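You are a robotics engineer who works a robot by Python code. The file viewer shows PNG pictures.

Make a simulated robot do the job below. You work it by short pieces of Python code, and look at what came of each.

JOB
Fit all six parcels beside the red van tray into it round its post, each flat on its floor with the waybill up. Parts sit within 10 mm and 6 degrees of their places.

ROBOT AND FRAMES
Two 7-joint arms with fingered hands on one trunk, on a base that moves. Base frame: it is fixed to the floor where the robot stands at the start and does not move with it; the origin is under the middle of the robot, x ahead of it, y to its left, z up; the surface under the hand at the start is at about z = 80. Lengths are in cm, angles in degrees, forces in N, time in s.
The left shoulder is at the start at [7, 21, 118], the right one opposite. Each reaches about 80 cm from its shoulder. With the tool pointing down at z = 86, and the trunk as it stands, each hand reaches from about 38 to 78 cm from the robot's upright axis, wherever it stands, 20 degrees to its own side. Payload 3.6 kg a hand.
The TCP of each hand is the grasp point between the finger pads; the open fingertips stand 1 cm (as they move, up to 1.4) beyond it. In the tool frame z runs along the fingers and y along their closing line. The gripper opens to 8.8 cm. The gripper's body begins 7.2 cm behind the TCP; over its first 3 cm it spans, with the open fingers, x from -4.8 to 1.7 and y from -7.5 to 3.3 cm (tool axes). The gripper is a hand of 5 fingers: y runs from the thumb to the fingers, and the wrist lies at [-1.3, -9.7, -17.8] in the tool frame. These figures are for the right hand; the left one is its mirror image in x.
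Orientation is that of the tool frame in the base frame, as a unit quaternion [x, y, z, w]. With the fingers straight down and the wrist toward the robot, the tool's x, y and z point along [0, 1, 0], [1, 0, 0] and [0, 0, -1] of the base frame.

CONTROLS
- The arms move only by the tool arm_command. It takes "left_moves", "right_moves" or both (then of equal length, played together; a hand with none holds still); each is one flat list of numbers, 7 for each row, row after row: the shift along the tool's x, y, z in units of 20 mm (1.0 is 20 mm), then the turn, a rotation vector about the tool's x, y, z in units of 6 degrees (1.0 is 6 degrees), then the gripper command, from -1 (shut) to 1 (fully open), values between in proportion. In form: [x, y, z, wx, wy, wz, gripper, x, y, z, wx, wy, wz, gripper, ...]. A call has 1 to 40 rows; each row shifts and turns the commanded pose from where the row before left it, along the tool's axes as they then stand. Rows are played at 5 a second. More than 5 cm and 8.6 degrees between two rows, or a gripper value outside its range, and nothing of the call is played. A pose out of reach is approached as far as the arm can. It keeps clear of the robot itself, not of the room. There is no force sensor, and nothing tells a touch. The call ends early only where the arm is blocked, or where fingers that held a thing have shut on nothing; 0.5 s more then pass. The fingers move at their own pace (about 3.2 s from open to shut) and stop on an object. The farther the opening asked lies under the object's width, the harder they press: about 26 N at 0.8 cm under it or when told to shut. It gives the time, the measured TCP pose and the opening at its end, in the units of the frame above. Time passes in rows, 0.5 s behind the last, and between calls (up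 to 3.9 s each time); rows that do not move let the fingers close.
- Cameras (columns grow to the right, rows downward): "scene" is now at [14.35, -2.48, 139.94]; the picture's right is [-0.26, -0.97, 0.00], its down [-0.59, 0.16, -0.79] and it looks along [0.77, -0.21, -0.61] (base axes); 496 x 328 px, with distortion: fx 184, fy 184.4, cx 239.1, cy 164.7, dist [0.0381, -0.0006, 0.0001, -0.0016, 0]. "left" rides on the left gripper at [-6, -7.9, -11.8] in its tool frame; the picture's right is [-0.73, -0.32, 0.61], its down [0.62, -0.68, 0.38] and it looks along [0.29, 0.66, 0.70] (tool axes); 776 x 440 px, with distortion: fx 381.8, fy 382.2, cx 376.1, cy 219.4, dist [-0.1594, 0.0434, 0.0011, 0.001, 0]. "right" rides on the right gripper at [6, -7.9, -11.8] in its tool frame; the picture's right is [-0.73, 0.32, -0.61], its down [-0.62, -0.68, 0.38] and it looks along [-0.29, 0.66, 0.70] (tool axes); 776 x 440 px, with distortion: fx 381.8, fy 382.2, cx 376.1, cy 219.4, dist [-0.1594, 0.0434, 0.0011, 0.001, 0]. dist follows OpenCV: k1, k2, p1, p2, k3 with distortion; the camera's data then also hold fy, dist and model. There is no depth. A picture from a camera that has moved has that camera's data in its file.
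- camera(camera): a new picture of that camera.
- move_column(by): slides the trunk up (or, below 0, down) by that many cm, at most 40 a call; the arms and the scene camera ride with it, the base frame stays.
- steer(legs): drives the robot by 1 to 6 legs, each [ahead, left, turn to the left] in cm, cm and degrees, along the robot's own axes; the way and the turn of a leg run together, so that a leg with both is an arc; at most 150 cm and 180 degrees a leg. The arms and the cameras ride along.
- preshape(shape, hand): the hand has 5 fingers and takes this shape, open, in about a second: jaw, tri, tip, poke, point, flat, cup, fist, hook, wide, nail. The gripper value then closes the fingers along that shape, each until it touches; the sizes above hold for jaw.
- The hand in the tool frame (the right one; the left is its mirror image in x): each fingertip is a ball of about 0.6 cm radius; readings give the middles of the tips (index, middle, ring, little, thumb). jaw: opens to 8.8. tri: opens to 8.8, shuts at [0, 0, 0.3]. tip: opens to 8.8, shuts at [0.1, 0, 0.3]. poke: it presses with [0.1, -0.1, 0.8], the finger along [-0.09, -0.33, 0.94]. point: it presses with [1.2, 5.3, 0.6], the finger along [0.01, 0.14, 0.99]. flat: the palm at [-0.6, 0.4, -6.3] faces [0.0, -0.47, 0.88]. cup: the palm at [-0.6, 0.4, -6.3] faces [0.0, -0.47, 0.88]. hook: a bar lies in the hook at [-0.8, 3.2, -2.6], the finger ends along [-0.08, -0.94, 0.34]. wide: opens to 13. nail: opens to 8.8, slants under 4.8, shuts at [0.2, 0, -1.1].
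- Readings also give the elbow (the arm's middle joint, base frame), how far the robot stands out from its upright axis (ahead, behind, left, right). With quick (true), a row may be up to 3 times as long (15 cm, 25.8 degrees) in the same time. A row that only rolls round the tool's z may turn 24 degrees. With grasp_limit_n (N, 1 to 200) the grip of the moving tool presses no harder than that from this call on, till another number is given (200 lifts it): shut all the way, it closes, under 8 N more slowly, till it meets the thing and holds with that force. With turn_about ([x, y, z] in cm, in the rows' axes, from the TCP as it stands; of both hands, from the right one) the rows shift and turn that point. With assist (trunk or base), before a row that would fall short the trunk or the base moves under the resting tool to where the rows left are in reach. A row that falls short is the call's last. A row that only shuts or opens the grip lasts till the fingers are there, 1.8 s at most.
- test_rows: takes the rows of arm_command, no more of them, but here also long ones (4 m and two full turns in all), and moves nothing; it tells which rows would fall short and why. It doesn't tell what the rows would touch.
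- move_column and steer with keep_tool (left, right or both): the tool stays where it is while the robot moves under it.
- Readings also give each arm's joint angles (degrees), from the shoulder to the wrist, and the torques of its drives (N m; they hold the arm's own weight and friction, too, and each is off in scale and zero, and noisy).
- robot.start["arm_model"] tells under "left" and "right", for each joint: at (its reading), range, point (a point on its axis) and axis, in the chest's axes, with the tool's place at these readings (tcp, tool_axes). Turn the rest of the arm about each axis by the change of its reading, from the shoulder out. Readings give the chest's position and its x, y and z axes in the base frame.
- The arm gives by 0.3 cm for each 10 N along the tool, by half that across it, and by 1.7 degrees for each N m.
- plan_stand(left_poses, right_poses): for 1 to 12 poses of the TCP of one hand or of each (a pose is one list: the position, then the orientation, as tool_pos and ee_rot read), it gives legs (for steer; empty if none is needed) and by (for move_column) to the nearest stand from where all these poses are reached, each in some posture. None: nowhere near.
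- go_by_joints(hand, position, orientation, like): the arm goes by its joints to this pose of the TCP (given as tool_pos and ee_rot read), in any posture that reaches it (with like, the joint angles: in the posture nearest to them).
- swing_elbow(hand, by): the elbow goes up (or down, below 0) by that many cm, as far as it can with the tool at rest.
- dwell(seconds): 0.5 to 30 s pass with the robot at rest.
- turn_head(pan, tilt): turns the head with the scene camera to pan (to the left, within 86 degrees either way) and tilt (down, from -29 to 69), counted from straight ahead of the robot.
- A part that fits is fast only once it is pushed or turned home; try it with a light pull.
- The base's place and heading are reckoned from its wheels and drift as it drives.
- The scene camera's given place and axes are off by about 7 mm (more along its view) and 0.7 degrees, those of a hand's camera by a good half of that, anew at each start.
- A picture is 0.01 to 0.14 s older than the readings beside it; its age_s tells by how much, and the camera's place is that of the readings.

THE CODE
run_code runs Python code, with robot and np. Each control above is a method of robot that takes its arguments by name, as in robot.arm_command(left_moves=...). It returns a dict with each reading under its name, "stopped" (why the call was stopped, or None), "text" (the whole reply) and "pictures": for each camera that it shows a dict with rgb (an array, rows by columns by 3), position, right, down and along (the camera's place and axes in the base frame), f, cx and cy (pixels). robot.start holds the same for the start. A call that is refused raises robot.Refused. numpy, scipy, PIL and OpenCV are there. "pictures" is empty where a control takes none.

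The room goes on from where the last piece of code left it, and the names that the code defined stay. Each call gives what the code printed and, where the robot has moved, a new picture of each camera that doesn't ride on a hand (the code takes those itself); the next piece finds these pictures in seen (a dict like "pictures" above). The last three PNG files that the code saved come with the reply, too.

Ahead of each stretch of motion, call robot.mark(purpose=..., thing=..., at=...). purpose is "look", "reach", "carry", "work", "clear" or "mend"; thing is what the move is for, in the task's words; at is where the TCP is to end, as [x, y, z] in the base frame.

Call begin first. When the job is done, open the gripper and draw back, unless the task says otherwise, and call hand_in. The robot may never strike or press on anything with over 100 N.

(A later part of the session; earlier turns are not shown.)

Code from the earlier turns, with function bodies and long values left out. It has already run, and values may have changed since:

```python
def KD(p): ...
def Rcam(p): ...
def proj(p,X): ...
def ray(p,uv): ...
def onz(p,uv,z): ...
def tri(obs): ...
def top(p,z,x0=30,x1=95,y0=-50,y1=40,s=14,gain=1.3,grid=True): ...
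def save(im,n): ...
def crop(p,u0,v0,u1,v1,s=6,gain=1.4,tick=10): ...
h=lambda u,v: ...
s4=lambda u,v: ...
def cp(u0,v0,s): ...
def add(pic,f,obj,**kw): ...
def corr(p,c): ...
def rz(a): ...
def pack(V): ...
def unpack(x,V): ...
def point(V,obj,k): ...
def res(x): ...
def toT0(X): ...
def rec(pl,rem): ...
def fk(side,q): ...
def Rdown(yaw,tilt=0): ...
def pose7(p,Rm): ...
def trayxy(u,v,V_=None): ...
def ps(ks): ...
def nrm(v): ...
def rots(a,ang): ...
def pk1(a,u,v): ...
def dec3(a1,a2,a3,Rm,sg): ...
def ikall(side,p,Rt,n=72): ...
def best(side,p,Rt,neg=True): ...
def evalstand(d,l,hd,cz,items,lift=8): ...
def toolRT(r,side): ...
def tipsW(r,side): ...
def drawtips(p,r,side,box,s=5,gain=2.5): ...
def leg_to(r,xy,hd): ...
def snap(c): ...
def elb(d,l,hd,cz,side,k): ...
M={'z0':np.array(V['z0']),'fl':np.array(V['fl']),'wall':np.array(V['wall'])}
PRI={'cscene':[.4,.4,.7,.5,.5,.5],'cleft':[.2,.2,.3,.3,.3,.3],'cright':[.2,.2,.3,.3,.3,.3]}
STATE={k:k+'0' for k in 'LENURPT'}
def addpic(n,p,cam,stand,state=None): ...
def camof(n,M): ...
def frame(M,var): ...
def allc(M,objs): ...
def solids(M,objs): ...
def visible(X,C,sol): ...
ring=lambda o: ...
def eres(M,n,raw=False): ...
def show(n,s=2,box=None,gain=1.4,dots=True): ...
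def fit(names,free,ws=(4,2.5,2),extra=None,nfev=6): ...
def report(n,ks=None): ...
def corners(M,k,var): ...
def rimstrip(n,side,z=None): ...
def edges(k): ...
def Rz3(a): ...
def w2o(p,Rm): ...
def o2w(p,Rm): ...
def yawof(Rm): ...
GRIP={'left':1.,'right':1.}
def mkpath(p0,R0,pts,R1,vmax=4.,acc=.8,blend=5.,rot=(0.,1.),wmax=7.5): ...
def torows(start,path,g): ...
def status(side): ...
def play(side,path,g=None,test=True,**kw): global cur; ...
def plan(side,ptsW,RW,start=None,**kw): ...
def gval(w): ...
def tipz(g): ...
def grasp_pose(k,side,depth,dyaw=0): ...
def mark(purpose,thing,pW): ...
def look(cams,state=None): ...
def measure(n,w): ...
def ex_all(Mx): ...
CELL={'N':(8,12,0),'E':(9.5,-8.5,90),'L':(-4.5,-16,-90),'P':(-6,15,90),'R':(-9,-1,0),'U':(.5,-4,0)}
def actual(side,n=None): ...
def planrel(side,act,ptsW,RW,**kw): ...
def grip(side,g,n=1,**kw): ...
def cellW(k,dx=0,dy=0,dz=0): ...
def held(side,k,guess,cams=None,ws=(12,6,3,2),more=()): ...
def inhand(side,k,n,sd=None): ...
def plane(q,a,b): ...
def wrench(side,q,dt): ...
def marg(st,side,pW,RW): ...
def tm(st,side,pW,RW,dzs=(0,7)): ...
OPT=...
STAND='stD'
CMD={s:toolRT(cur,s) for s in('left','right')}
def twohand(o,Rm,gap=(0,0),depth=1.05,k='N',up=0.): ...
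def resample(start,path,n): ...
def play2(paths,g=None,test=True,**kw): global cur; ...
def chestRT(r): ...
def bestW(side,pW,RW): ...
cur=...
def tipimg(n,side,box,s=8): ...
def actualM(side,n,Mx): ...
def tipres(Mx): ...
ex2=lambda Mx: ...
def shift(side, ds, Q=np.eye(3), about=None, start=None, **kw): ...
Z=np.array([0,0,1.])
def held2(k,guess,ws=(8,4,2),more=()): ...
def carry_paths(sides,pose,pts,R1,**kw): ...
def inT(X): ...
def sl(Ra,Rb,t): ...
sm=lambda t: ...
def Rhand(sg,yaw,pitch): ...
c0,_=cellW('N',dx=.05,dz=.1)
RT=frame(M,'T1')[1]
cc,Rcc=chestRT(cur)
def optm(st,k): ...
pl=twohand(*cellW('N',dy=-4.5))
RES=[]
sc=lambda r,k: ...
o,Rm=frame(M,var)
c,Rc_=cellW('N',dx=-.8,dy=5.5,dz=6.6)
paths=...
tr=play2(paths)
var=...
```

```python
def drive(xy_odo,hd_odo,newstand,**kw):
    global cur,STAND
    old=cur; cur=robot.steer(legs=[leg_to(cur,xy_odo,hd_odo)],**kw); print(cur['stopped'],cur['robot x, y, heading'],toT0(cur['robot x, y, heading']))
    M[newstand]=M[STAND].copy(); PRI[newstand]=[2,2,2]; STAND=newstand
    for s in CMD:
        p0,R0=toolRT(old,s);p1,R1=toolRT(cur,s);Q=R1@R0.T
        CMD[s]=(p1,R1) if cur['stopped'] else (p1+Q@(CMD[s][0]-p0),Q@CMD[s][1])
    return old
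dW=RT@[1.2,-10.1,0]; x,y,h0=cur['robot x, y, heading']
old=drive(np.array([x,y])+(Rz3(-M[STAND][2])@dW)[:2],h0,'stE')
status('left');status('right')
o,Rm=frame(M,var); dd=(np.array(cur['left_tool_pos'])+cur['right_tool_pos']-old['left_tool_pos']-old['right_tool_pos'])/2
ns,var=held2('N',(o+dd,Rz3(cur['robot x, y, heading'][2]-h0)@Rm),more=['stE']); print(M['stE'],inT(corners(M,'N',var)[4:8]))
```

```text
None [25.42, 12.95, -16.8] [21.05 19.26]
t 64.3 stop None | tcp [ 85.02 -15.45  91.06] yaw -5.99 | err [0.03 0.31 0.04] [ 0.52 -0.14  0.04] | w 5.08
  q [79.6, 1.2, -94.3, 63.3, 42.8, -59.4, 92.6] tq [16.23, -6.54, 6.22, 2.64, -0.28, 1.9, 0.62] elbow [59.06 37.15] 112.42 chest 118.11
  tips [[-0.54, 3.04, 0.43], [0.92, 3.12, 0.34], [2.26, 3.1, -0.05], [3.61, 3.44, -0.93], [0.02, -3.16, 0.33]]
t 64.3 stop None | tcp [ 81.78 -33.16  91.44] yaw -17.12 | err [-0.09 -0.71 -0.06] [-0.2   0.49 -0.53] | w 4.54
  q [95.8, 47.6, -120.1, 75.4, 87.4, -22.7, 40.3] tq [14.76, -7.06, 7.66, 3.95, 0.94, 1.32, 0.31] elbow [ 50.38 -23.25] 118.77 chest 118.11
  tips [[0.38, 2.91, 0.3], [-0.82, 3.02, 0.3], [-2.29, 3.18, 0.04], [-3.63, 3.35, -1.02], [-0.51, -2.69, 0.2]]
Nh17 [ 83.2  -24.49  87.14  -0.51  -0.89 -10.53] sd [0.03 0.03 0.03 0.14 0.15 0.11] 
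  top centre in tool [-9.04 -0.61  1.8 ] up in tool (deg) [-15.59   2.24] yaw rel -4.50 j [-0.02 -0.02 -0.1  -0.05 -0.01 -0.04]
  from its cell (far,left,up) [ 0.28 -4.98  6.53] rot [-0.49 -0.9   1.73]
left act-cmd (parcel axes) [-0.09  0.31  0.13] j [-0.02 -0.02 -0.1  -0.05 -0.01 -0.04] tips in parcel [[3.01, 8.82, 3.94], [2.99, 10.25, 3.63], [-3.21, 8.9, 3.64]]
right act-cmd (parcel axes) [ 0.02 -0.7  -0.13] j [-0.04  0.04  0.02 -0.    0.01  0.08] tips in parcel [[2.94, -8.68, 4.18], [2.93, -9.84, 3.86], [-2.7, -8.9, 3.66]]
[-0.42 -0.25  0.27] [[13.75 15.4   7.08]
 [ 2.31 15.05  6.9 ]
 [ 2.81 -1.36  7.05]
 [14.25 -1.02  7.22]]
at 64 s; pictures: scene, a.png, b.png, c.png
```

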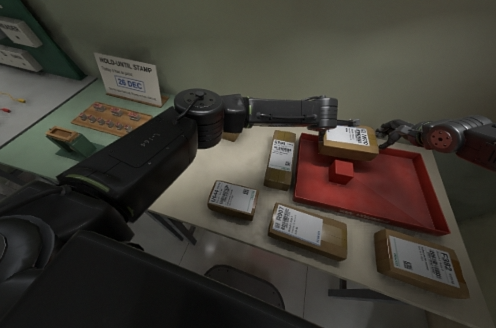

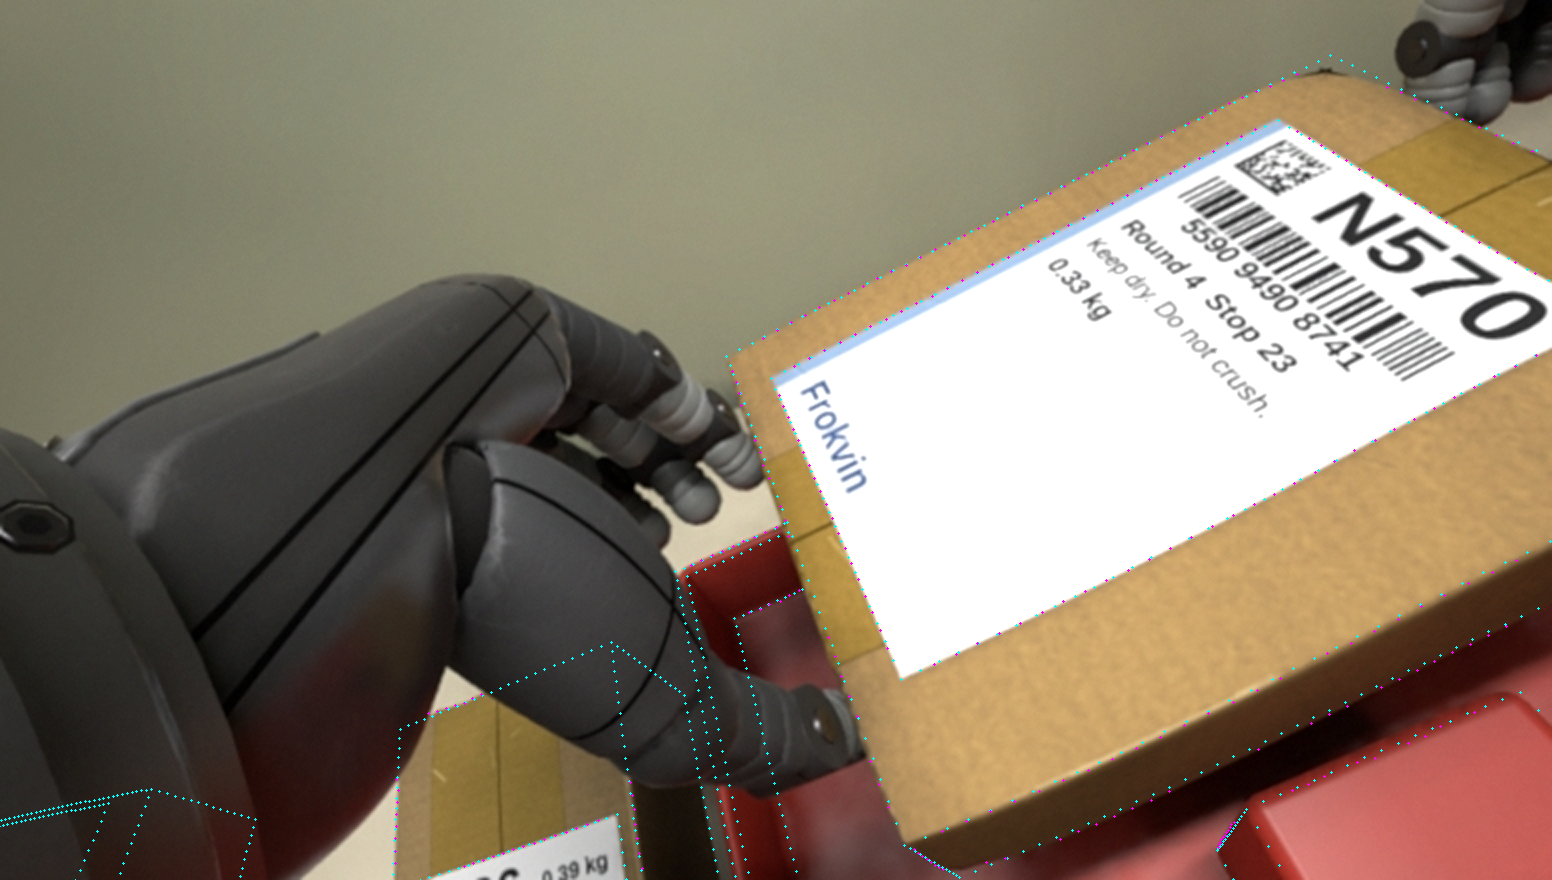

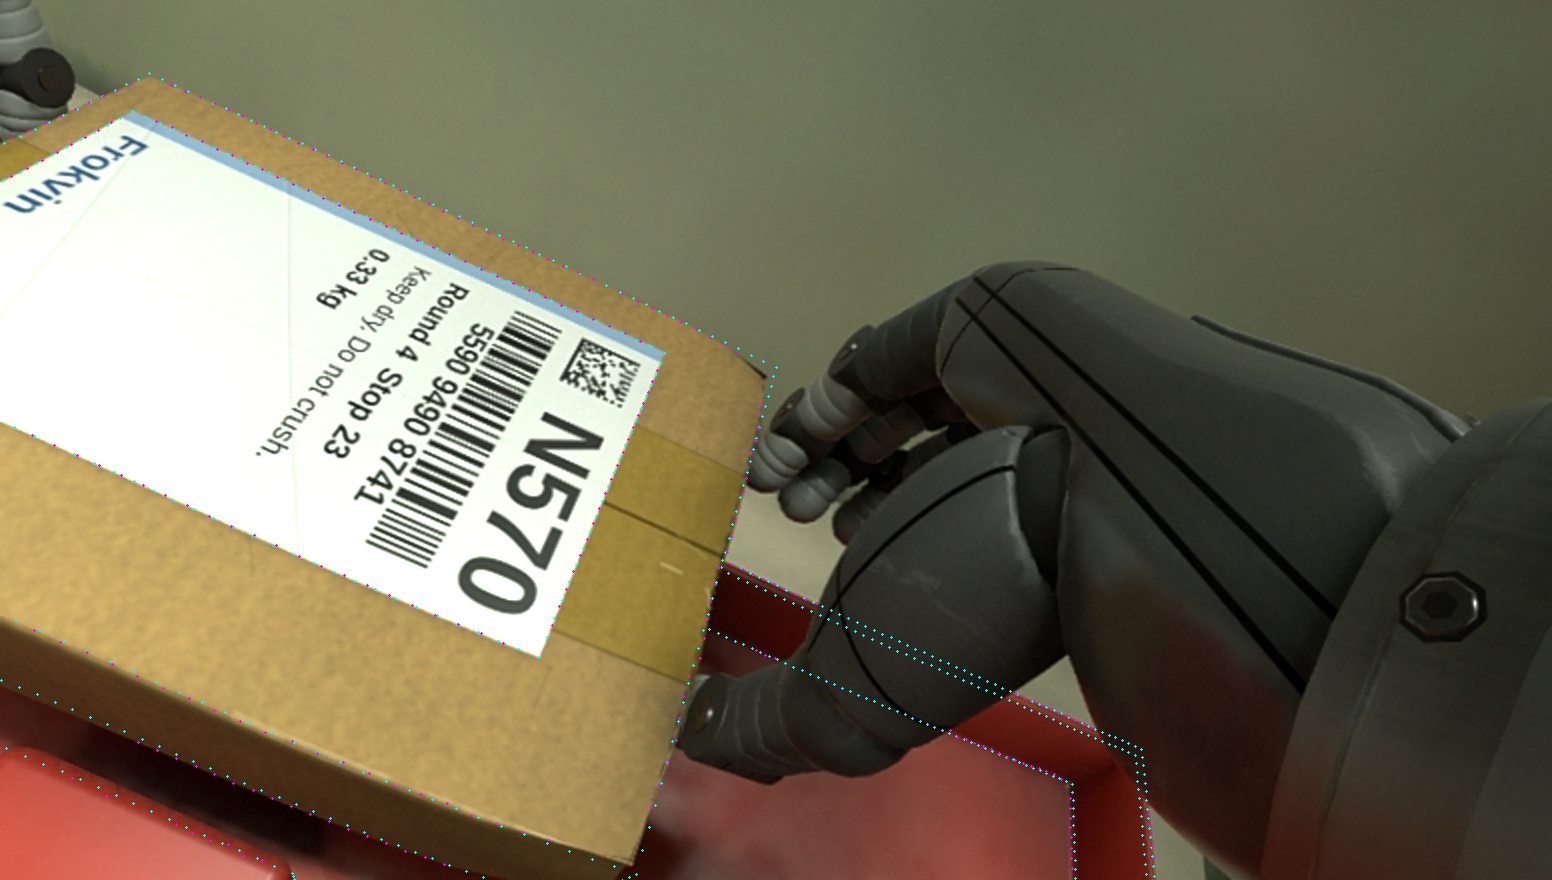

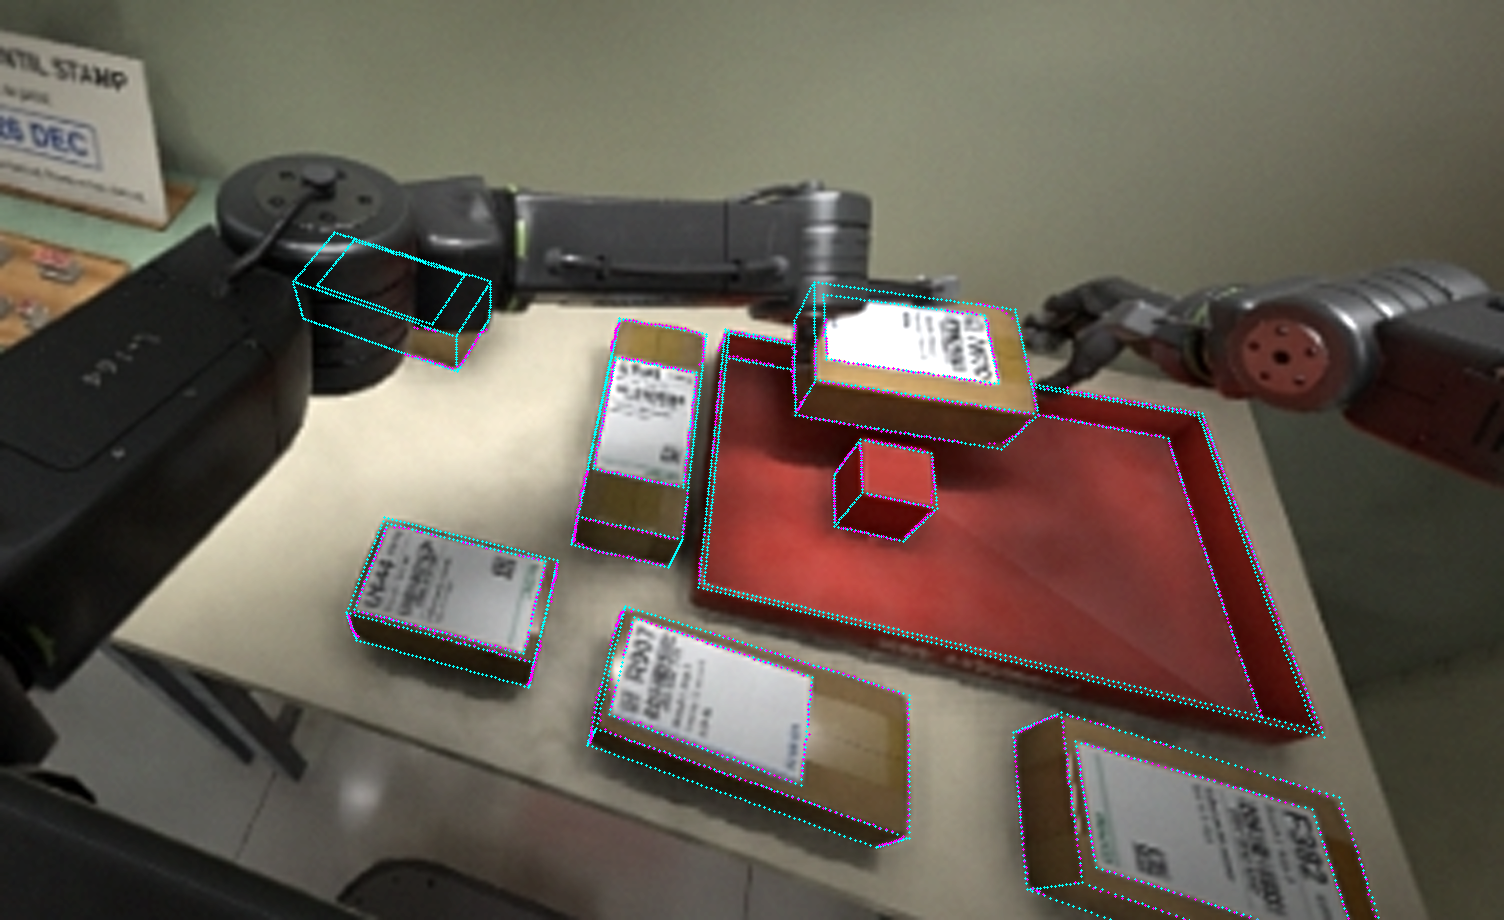

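```python
o,Rm=frame(M,var); c,Rc_=cellW('N',dx=-.05,dy=-5,dz=3.7)
paths=carry_paths(['left','right'],(o,Rm),[cellW('N',dx=.25,dy=-5,dz=5)[0],c],Rc_,vmax=.7,acc=.25,blend=[(.6,.6)],rot=(0,.7),wmax=2.)
tr=play2(paths)
if tr is None:
    ns,var=held2('N',(c,Rc_),more=['T1']); print(M['T1'],inT(corners(M,'N',var)[4:8]))
```

```text
test: 7 rows; every row is in reach
left fingertips at the last pose, as now bent (base frame): [[87.9, -16.6, 88.4], [88.1, -15.2, 88.1], [88.3, -13.8, 88.0], [88.8, -12.4, 88.6], [81.8, -15.2, 88.2]]
right fingertips at the last pose, as now bent (base frame): [[84.4, -33.0, 88.7], [84.1, -34.1, 88.4], [83.9, -35.5, 88.3], [83.4, -37.0, 88.9], [78.9, -31.9, 88.2]]
t 66.4 stop None | tcp [ 84.61 -15.4   88.35] yaw -7.63 | err [-0.17  0.34  0.08] [0.17 0.06 0.23] | w 5.06
  q [76.7, 0.0, -94.7, 59.5, 42.3, -56.0, 90.4] tq [15.67, -7.66, 5.96, 2.42, -0.05, 1.91, 0.53] elbow [58.88 36.77] 110.85 chest 118.08
  tips [[-0.45, 2.94, 0.23], [0.92, 3.12, 0.34], [2.26, 3.1, -0.05], [3.61, 3.44, -0.93], [0.05, -3.1, 0.29]]
t 66.4 stop None | tcp [ 81.38 -32.96  88.61] yaw -18.40 | err [ 0.24 -0.63  0.01] [-0.24  0.1   0.05] | w 4.55
  q [92.7, 47.0, -120.7, 74.5, 83.4, -20.2, 45.1] tq [13.98, -5.9, 7.54, 3.4, 0.76, 1.48, 0.34] elbow [ 50.48 -23.18] 117.65 chest 118.08
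  tips [[0.34, 2.95, 0.27], [-0.82, 3.02, 0.3], [-2.29, 3.18, 0.04], [-3.63, 3.35, -1.02], [-0.51, -2.69, 0.2]]
Nh18 [ 82.96 -24.4   84.26  -0.75  -0.77 -12.09] sd [0.03 0.02 0.03 0.14 0.15 0.11] 
  top centre in tool [-8.87 -0.43  1.85] up in tool (deg) [-15.19   1.39] yaw rel -4.43 j [ 0.02  0.   -0.05  0.02  0.04  0.01]
  from its cell (far,left,up) [ 0.01 -4.98  3.66] rot [-0.75 -0.78  0.13]
left act-cmd (parcel axes) [-0.28  0.26  0.11] j [ 0.02  0.   -0.05  0.02  0.04  0.01] tips in parcel [[2.71, 8.79, 4.2], [2.81, 10.09, 3.74], [-3.34, 8.79, 3.87]]
right act-cmd (parcel axes) [ 0.4  -0.47 -0.01] j [-0.09 -0.05  0.01 -0.    0.03  0.01] tips in parcel [[3.32, -8.59, 4.23], [3.28, -9.69, 3.88], [-2.36, -8.79, 3.73]]
[ 73.64 -29.56 -12.22] [[13.72 15.24  4.16]
 [ 2.28 15.22  4.  ]
 [ 2.31 -1.21  4.22]
 [13.75 -1.18  4.37]]
at 66 s; pictures: scene, a.png, b.png, c.png
```

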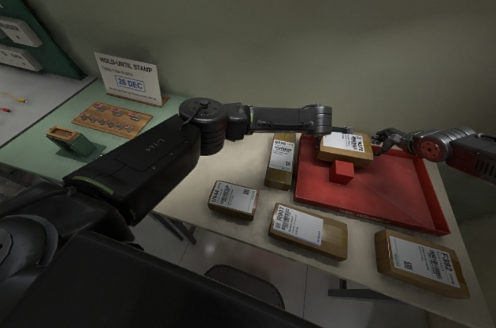

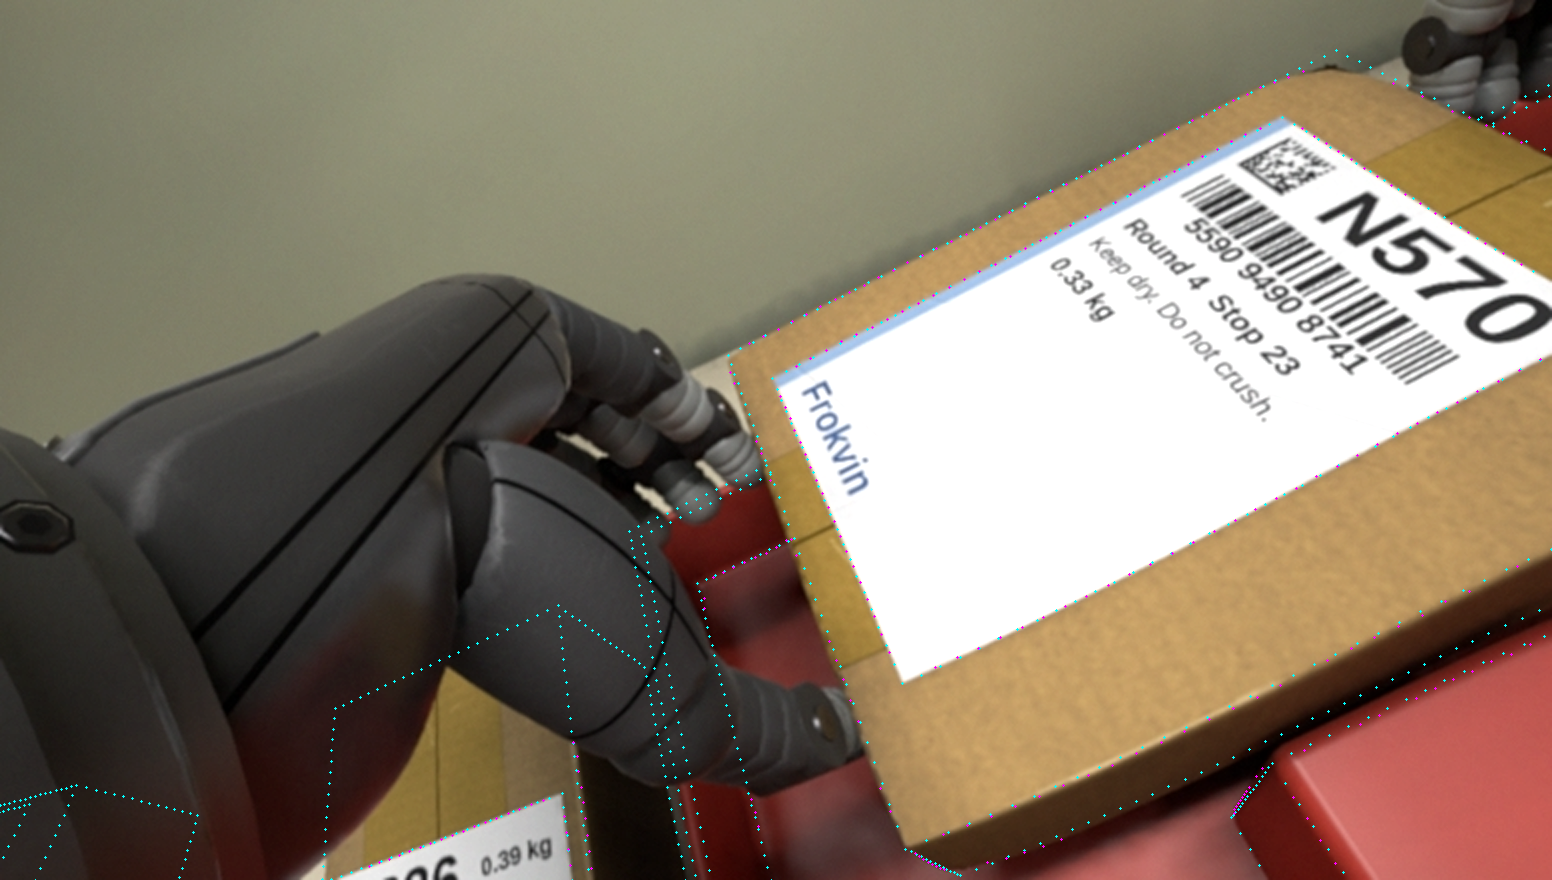

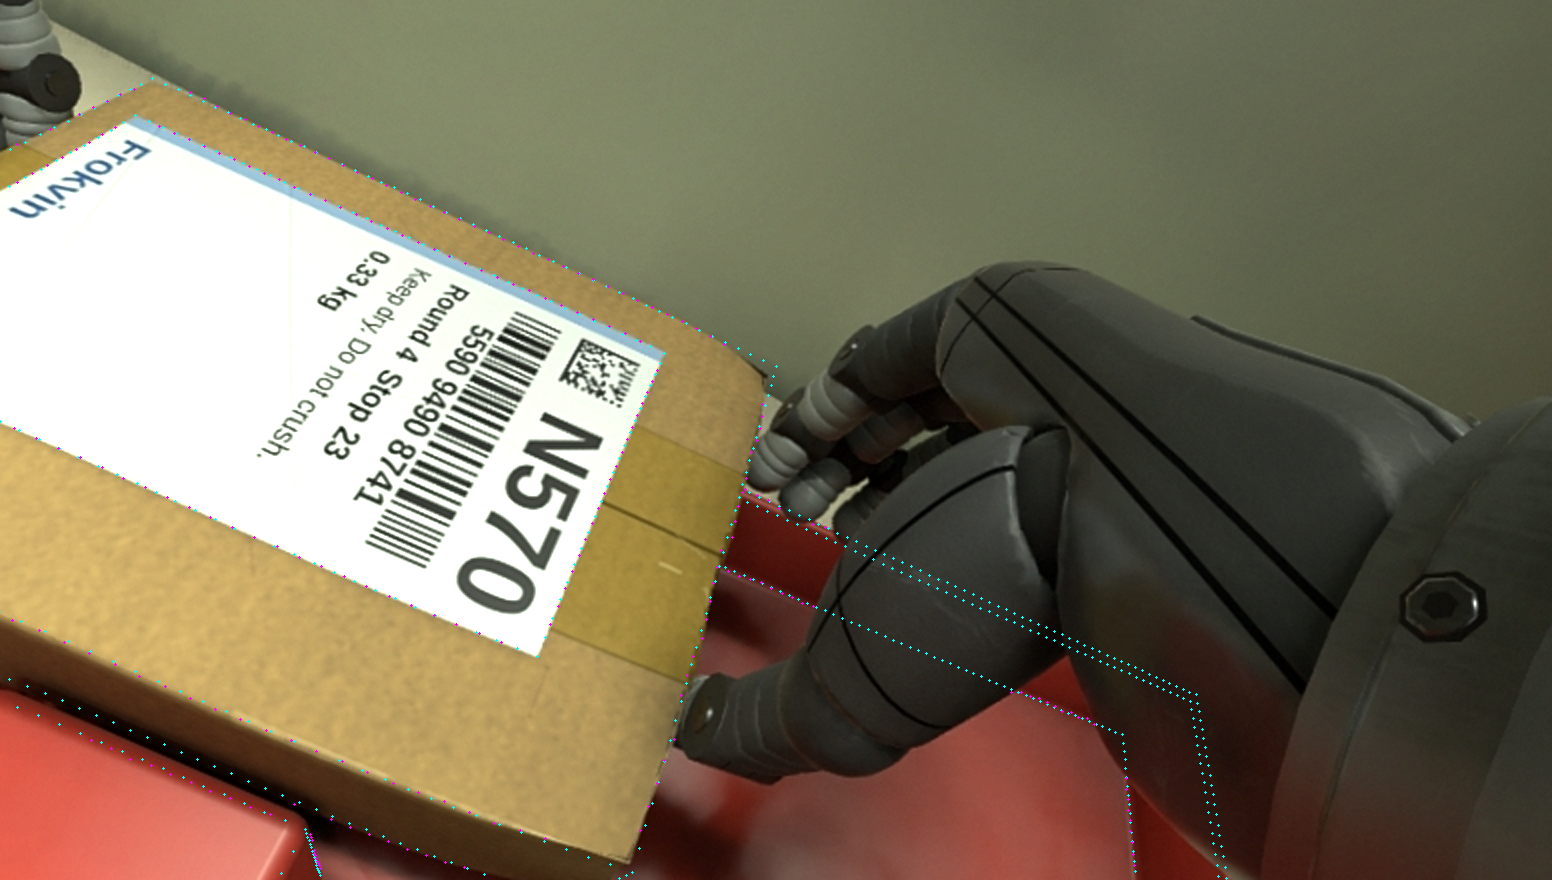

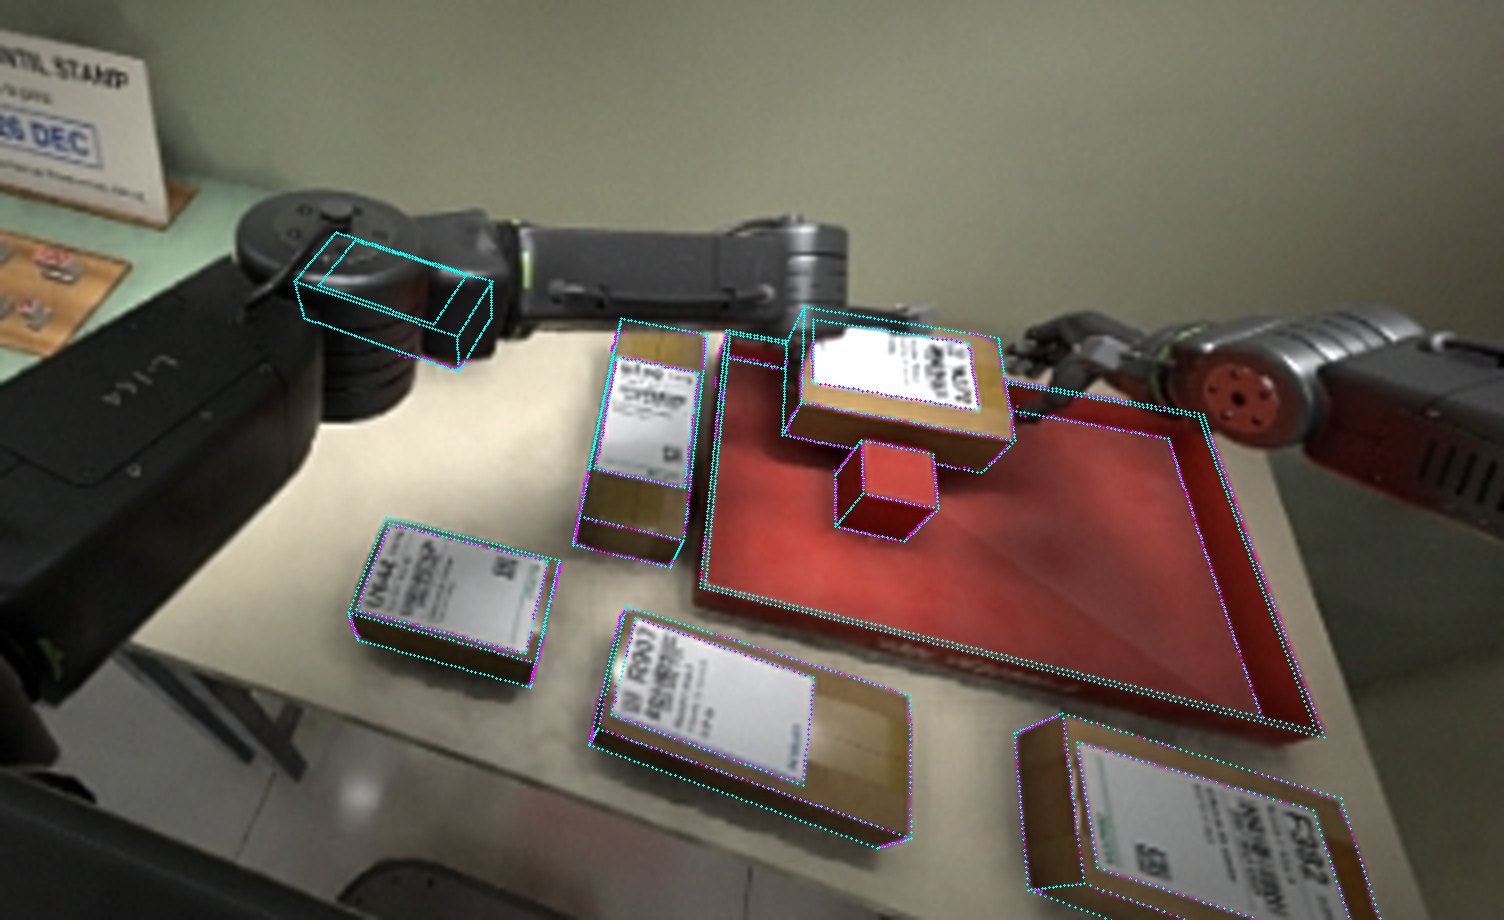

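```python
o,Rm=frame(M,var); c,Rc_=cellW('N',dx=-.08,dy=-5,dz=0.02)
paths=carry_paths(['left','right'],(o,Rm),[cellW('N',dx=-.15,dy=-5,dz=3.0)[0],c],Rc_,vmax=.7,acc=.25,blend=[(.4,.6)],rot=(0,.7),wmax=2.)
tr=play2(paths)
if tr is None:
    ns,var=held2('N',(c,Rc_),more=['T1']); print(M['T1'],inT(corners(M,'N',var)[4:8]))
    a=actual('left',ns[0]); print(inT(a[0]+np.array(cur['left_fingertips'])@a[1].T))
```

```text
test: 8 rows; every row is in reach
left fingertips at the last pose, as now bent (base frame): [[87.8, -16.6, 85.0], [88.1, -15.3, 84.6], [88.3, -13.9, 84.5], [88.8, -12.4, 85.1], [81.8, -15.3, 84.7]]
right fingertips at the last pose, as now bent (base frame): [[84.4, -33.1, 84.9], [84.1, -34.1, 84.6], [83.8, -35.6, 84.5], [83.4, -37.0, 85.0], [78.8, -32.0, 84.5]]
t 68.7 stop None | tcp [ 84.65 -15.24  84.91] yaw -7.88 | err [-0.1   0.57  0.16] [0.15 0.02 0.12] | w 5.0
  q [71.9, -2.2, -92.7, 53.9, 39.2, -53.6, 87.5] tq [15.27, -8.76, 5.29, 3.39, 0.09, 2.02, 0.52] elbow [57.95 35.33] 108.48 chest 118.1
  tips [[-0.51, 3.07, 0.25], [0.92, 3.12, 0.34], [2.26, 3.1, -0.05], [3.61, 3.44, -0.93], [0.05, -3.1, 0.29]]
t 68.7 stop None | tcp [ 81.2  -32.9   85.03] yaw -18.69 | err [ 0.13 -0.51  0.17] [-0.09  0.29 -0.05] | w 4.55
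  q [87.1, 44.8, -119.3, 69.7, 86.5, -17.3, 41.2] tq [14.18, -5.87, 7.29, 3.72, 0.78, 1.46, 0.36] elbow [ 51.09 -22.32] 115.6 chest 118.1
  tips [[0.34, 2.95, 0.27], [-0.82, 3.02, 0.3], [-2.29, 3.18, 0.04], [-3.63, 3.35, -1.02], [-0.51, -2.69, 0.2]]
Nh19 [ 82.86 -24.31  80.7    0.25  -0.16 -11.95] sd [0.03 0.02 0.03 0.14 0.15 0.11] 
  top centre in tool [-8.96 -0.47  1.95] up in tool (deg) [-15.49   1.26] yaw rel -4.03 j [ 0.05 -0.04 -0.11  0.05  0.05 -0.02]
  from its cell (far,left,up) [-0.13 -4.87  0.1 ] rot [ 0.26 -0.16  0.64]
left act-cmd (parcel axes) [-0.26  0.44  0.25] j [ 0.05 -0.04 -0.11  0.05  0.05 -0.02] tips in parcel [[2.94, 8.82, 4.22], [2.9, 10.17, 3.74], [-3.25, 8.91, 3.89]]
right act-cmd (parcel axes) [ 0.32 -0.38  0.08] j [-0.1  -0.03  0.1   0.04  0.01  0.  ] tips in parcel [[3.23, -8.59, 4.26], [3.19, -9.69, 3.91], [-2.45, -8.76, 3.8]]
[ 73.62 -29.55 -12.58] [[13.5  15.4   0.68]
 [ 2.06 15.28  0.65]
 [ 2.24 -1.15  0.57]
 [13.69 -1.02  0.61]]
[[10.7  15.96  4.89]
 [10.65 17.32  4.42]
 [10.52 18.71  4.44]
 [10.72 20.26  4.94]
 [ 4.51 15.99  4.55]]
at 69 s; pictures: scene, a.png, b.png, c.png
```

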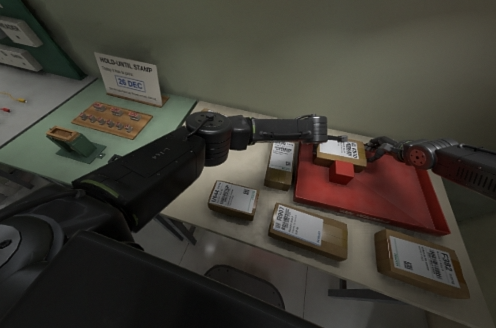

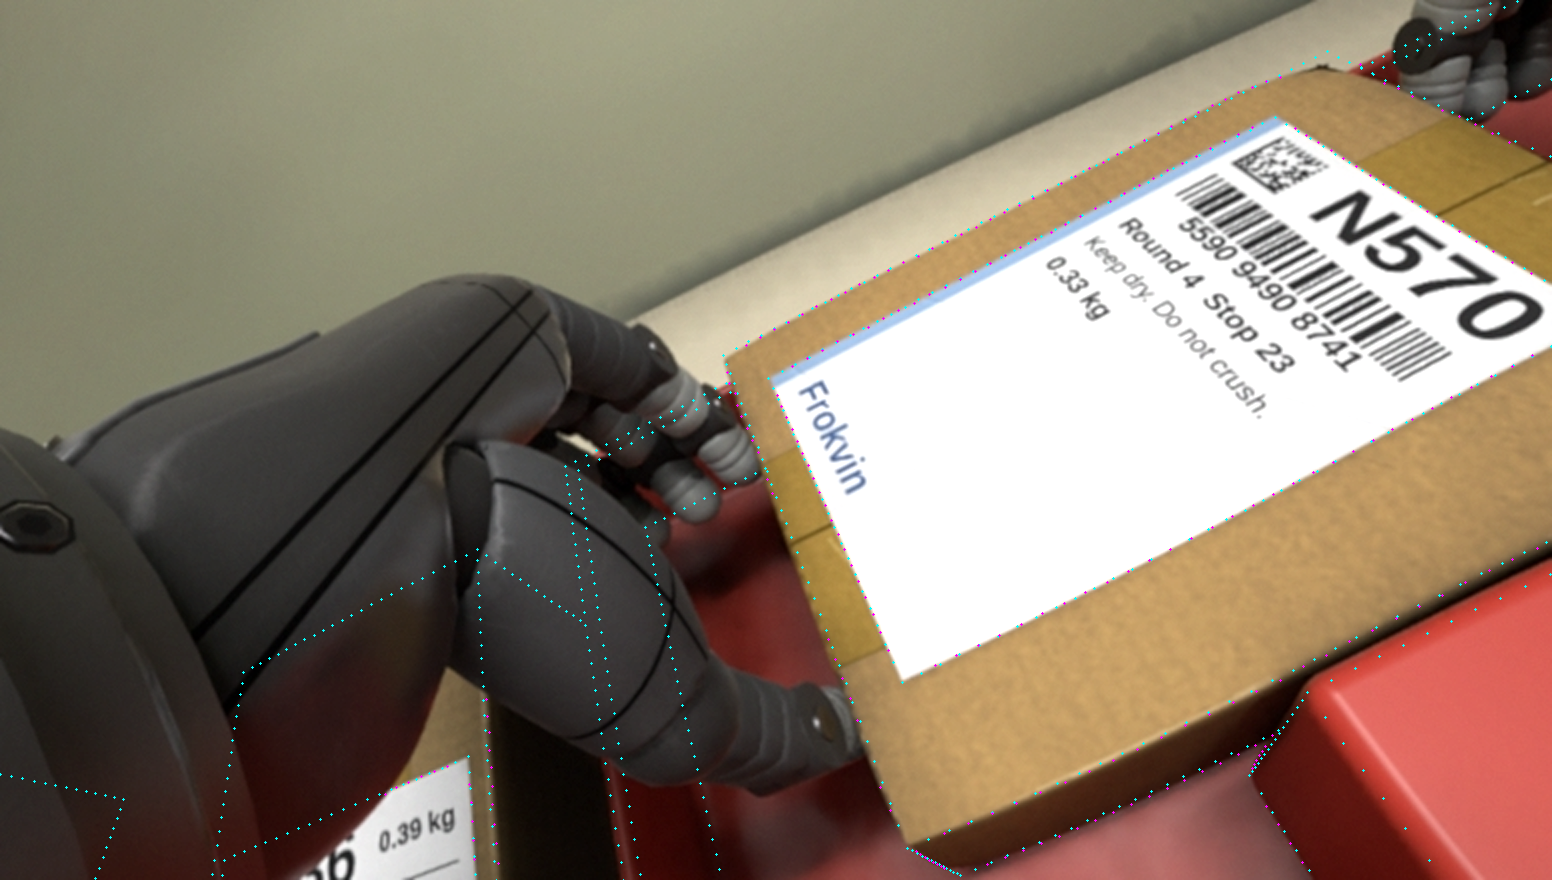

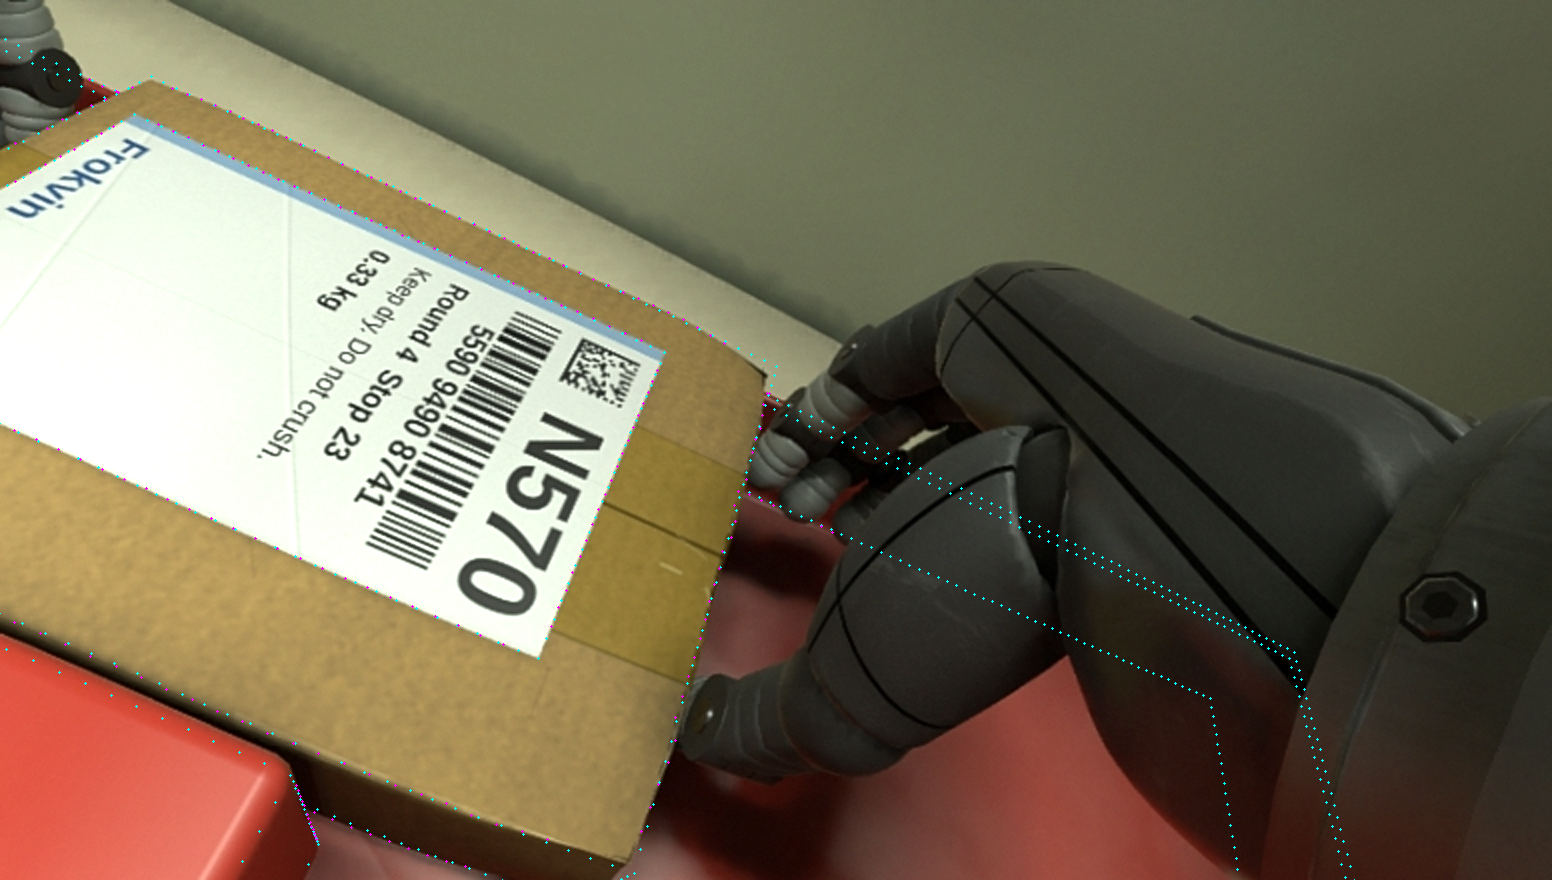

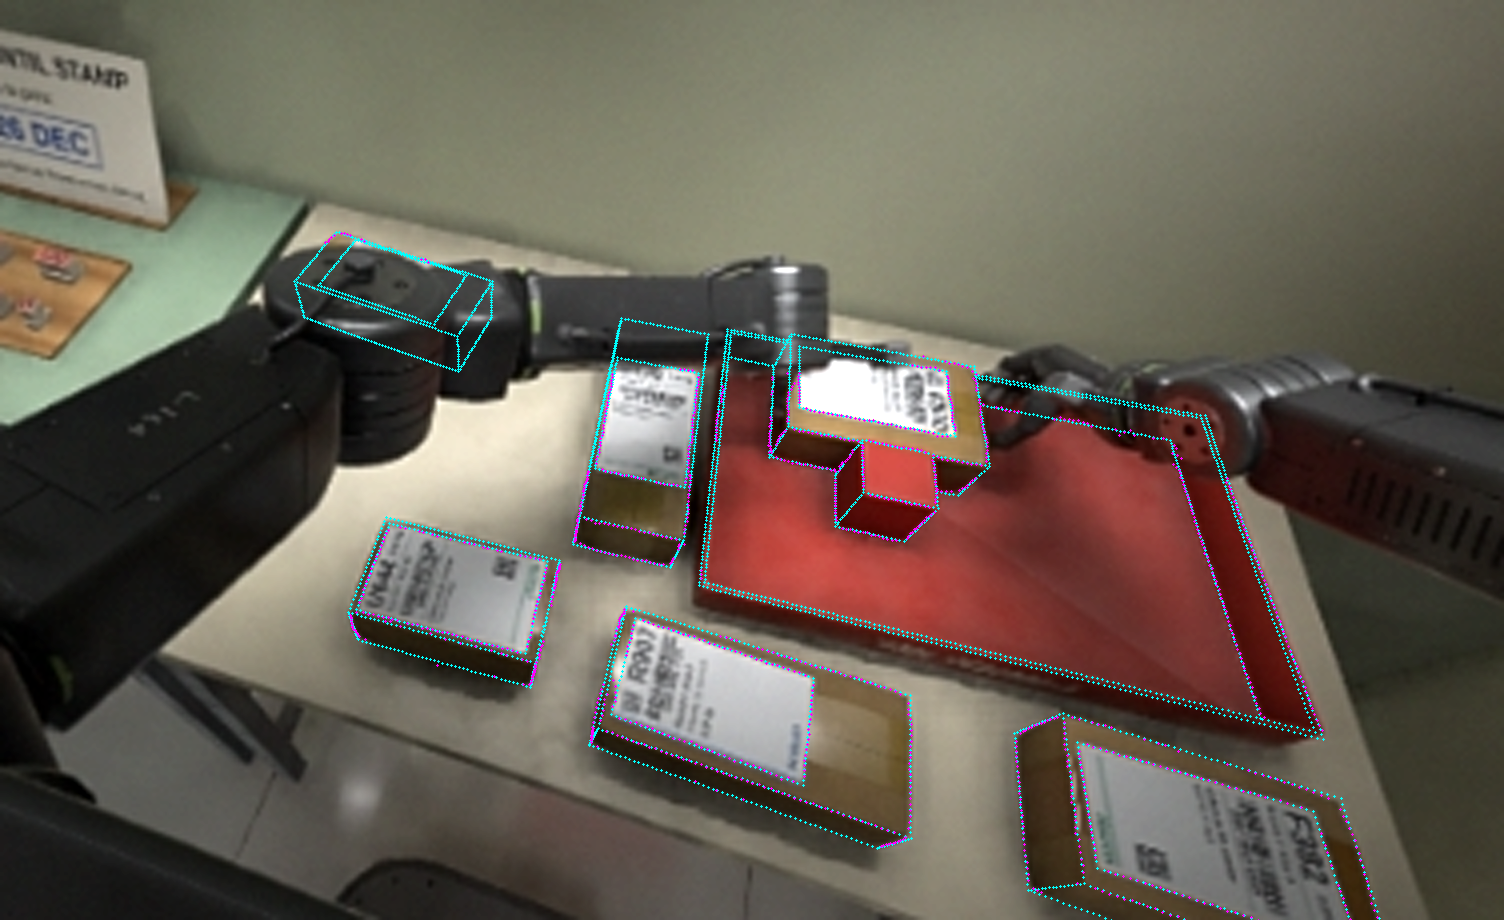

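```python
RT=frame(M,'T1')[1]; xv,yv=RT[:,0],RT[:,1]
def tipz(g): return float(np.interp(g,[0,5,7.8,8.8,9.6,10.8,12,13],[.3,.35,.28,.18,-.08,-.45,-.8,-1.25]))
gp,gR=grasp_pose('L','left',1.2)
a=resample(CMD['left'],shift('left',[yv*1.1],vmax=.4,acc=.3),3)
p1=o2w(*a[-1])[0]
b=plan('left',[p1+Z*8,gp+Z*9,gp+Z*6],gR,start=a[-1],vmax=3.5,acc=.7,blend=[(4,6),(6,3)],rot=(.12,.9))
pl_=a+b; n=len(pl_); print(n)
pR,QR=o2w(*CMD['right'])
pr_=[CMD['right']]*6+resample(CMD['right'],shift('right',[yv*4.6+xv*.1-Z*.3],Rz3(1.2),about=pR+QR@[.4,3,.3],vmax=.6,acc=.2),n-6)
gl=[GRIP['left']]*7+[gval(10.8)]*(n-7)
mark('work','parcel N570',o2w(*pr_[-1])[0])
tr=play2({'left':pl_,'right':pr_},g={'left':gl})
def placed(k,cams=('right','scene'),more=(),init=True):
    if init:
        c,Rc_=cellW(k); M[k+'t']=np.r_[c[:2],M[STATE['T']][2]+CELL[k][2]]; STATE[k]=k+'t'
    ns=look(cams); fr=[v for v in STATE.values() if v[1]=='t']+[STATE['T']]+list(more); g0={v:M[v].copy() for v in fr}
    fit(ns,fr,ws=(8,4,2),extra=lambda Mx:np.concatenate([(Mx[v]-g0[v])/[.5,.5,2] for v in fr])); layout(); return ns
def layout():
    print('tray',M[STATE['T']],'moved',toT0(M[STATE['T']]-M['T0']),'turn %.1f'%(M[STATE['T']][2]-M['T0'][2]))
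    for k,v in STATE.items():
        if v[1]=='t':
            c=inT(corners(M,k,v)[:4]); print(k,'off cell',inT(frame(M,v)[0])[:2]-CELL[k][:2],'yaw %.2f'%(M[v][2]-M[STATE['T']][2]-CELL[k][2]),'corners',c[:,:2].round(2).tolist())
if tr is None:
    ns=placed('N',('right','scene','left'))
    save(show(ns[0]),'a.png'); save(show(ns[2]),'b.png'); save(show(ns[1],4,(120,50,496,280)),'c.png')
```

```text
21
test: 21 rows; every row is in reach
left fingertips at the last pose, as now bent (base frame): [[98.9, 20.0, 90.2], [99.4, 21.3, 90.2], [100.0, 22.6, 90.5], [100.7, 23.7, 91.5], [93.4, 22.8, 90.2]]
right fingertips at the last pose, as now bent (base frame): [[85.6, -28.6, 84.6], [85.2, -29.7, 84.3], [85.0, -31.1, 84.2], [84.6, -32.6, 84.8], [79.9, -27.6, 84.2]]
t 73.6 stop None | tcp [95.75 21.77 90.68] yaw -21.75 | err [-0.16  0.26  0.42] [-0.    0.   -0.13] | w 10.33
  q [80.6, 49.7, -92.7, 78.9, 65.7, -46.3, 34.1] tq [12.53, -0.25, 4.94, -0.01, -0.15, 0.34, 0.25] elbow [51.35 60.98] 114.53 chest 118.04
  tips [[-0.5, 5.59, -0.17], [0.83, 5.93, -0.17], [2.27, 6.01, -0.65], [3.57, 5.64, -2.21], [0.0, -6.03, -0.34]]
t 73.6 stop None | tcp [ 82.12 -28.04  84.72] yaw -17.38 | err [-0.04 -0.06  0.16] [-0.    0.25  0.07] | w 5.02
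  q [88.4, 41.1, -121.3, 73.4, 72.6, -17.9, 58.6] tq [13.66, -1.71, 5.68, 0.88, 0.14, 0.69, 0.16] elbow [ 52.69 -20.6 ] 115.79 chest 118.04
  tips [[0.53, 3.1, 0.43], [-0.92, 3.05, 0.33], [-2.29, 3.18, 0.04], [-3.63, 3.35, -1.02], [0.01, -3.09, 0.23]]
tray [ 73.62 -29.25 -12.26] moved [ 0.59 -5.76] turn 3.2
N off cell [-0.16  0.11] yaw -0.79 corners [[13.67, 20.24], [2.23, 20.4], [2.0, 3.98], [13.45, 3.82]]
at 74 s; pictures: scene, a.png, b.png, c.png
```

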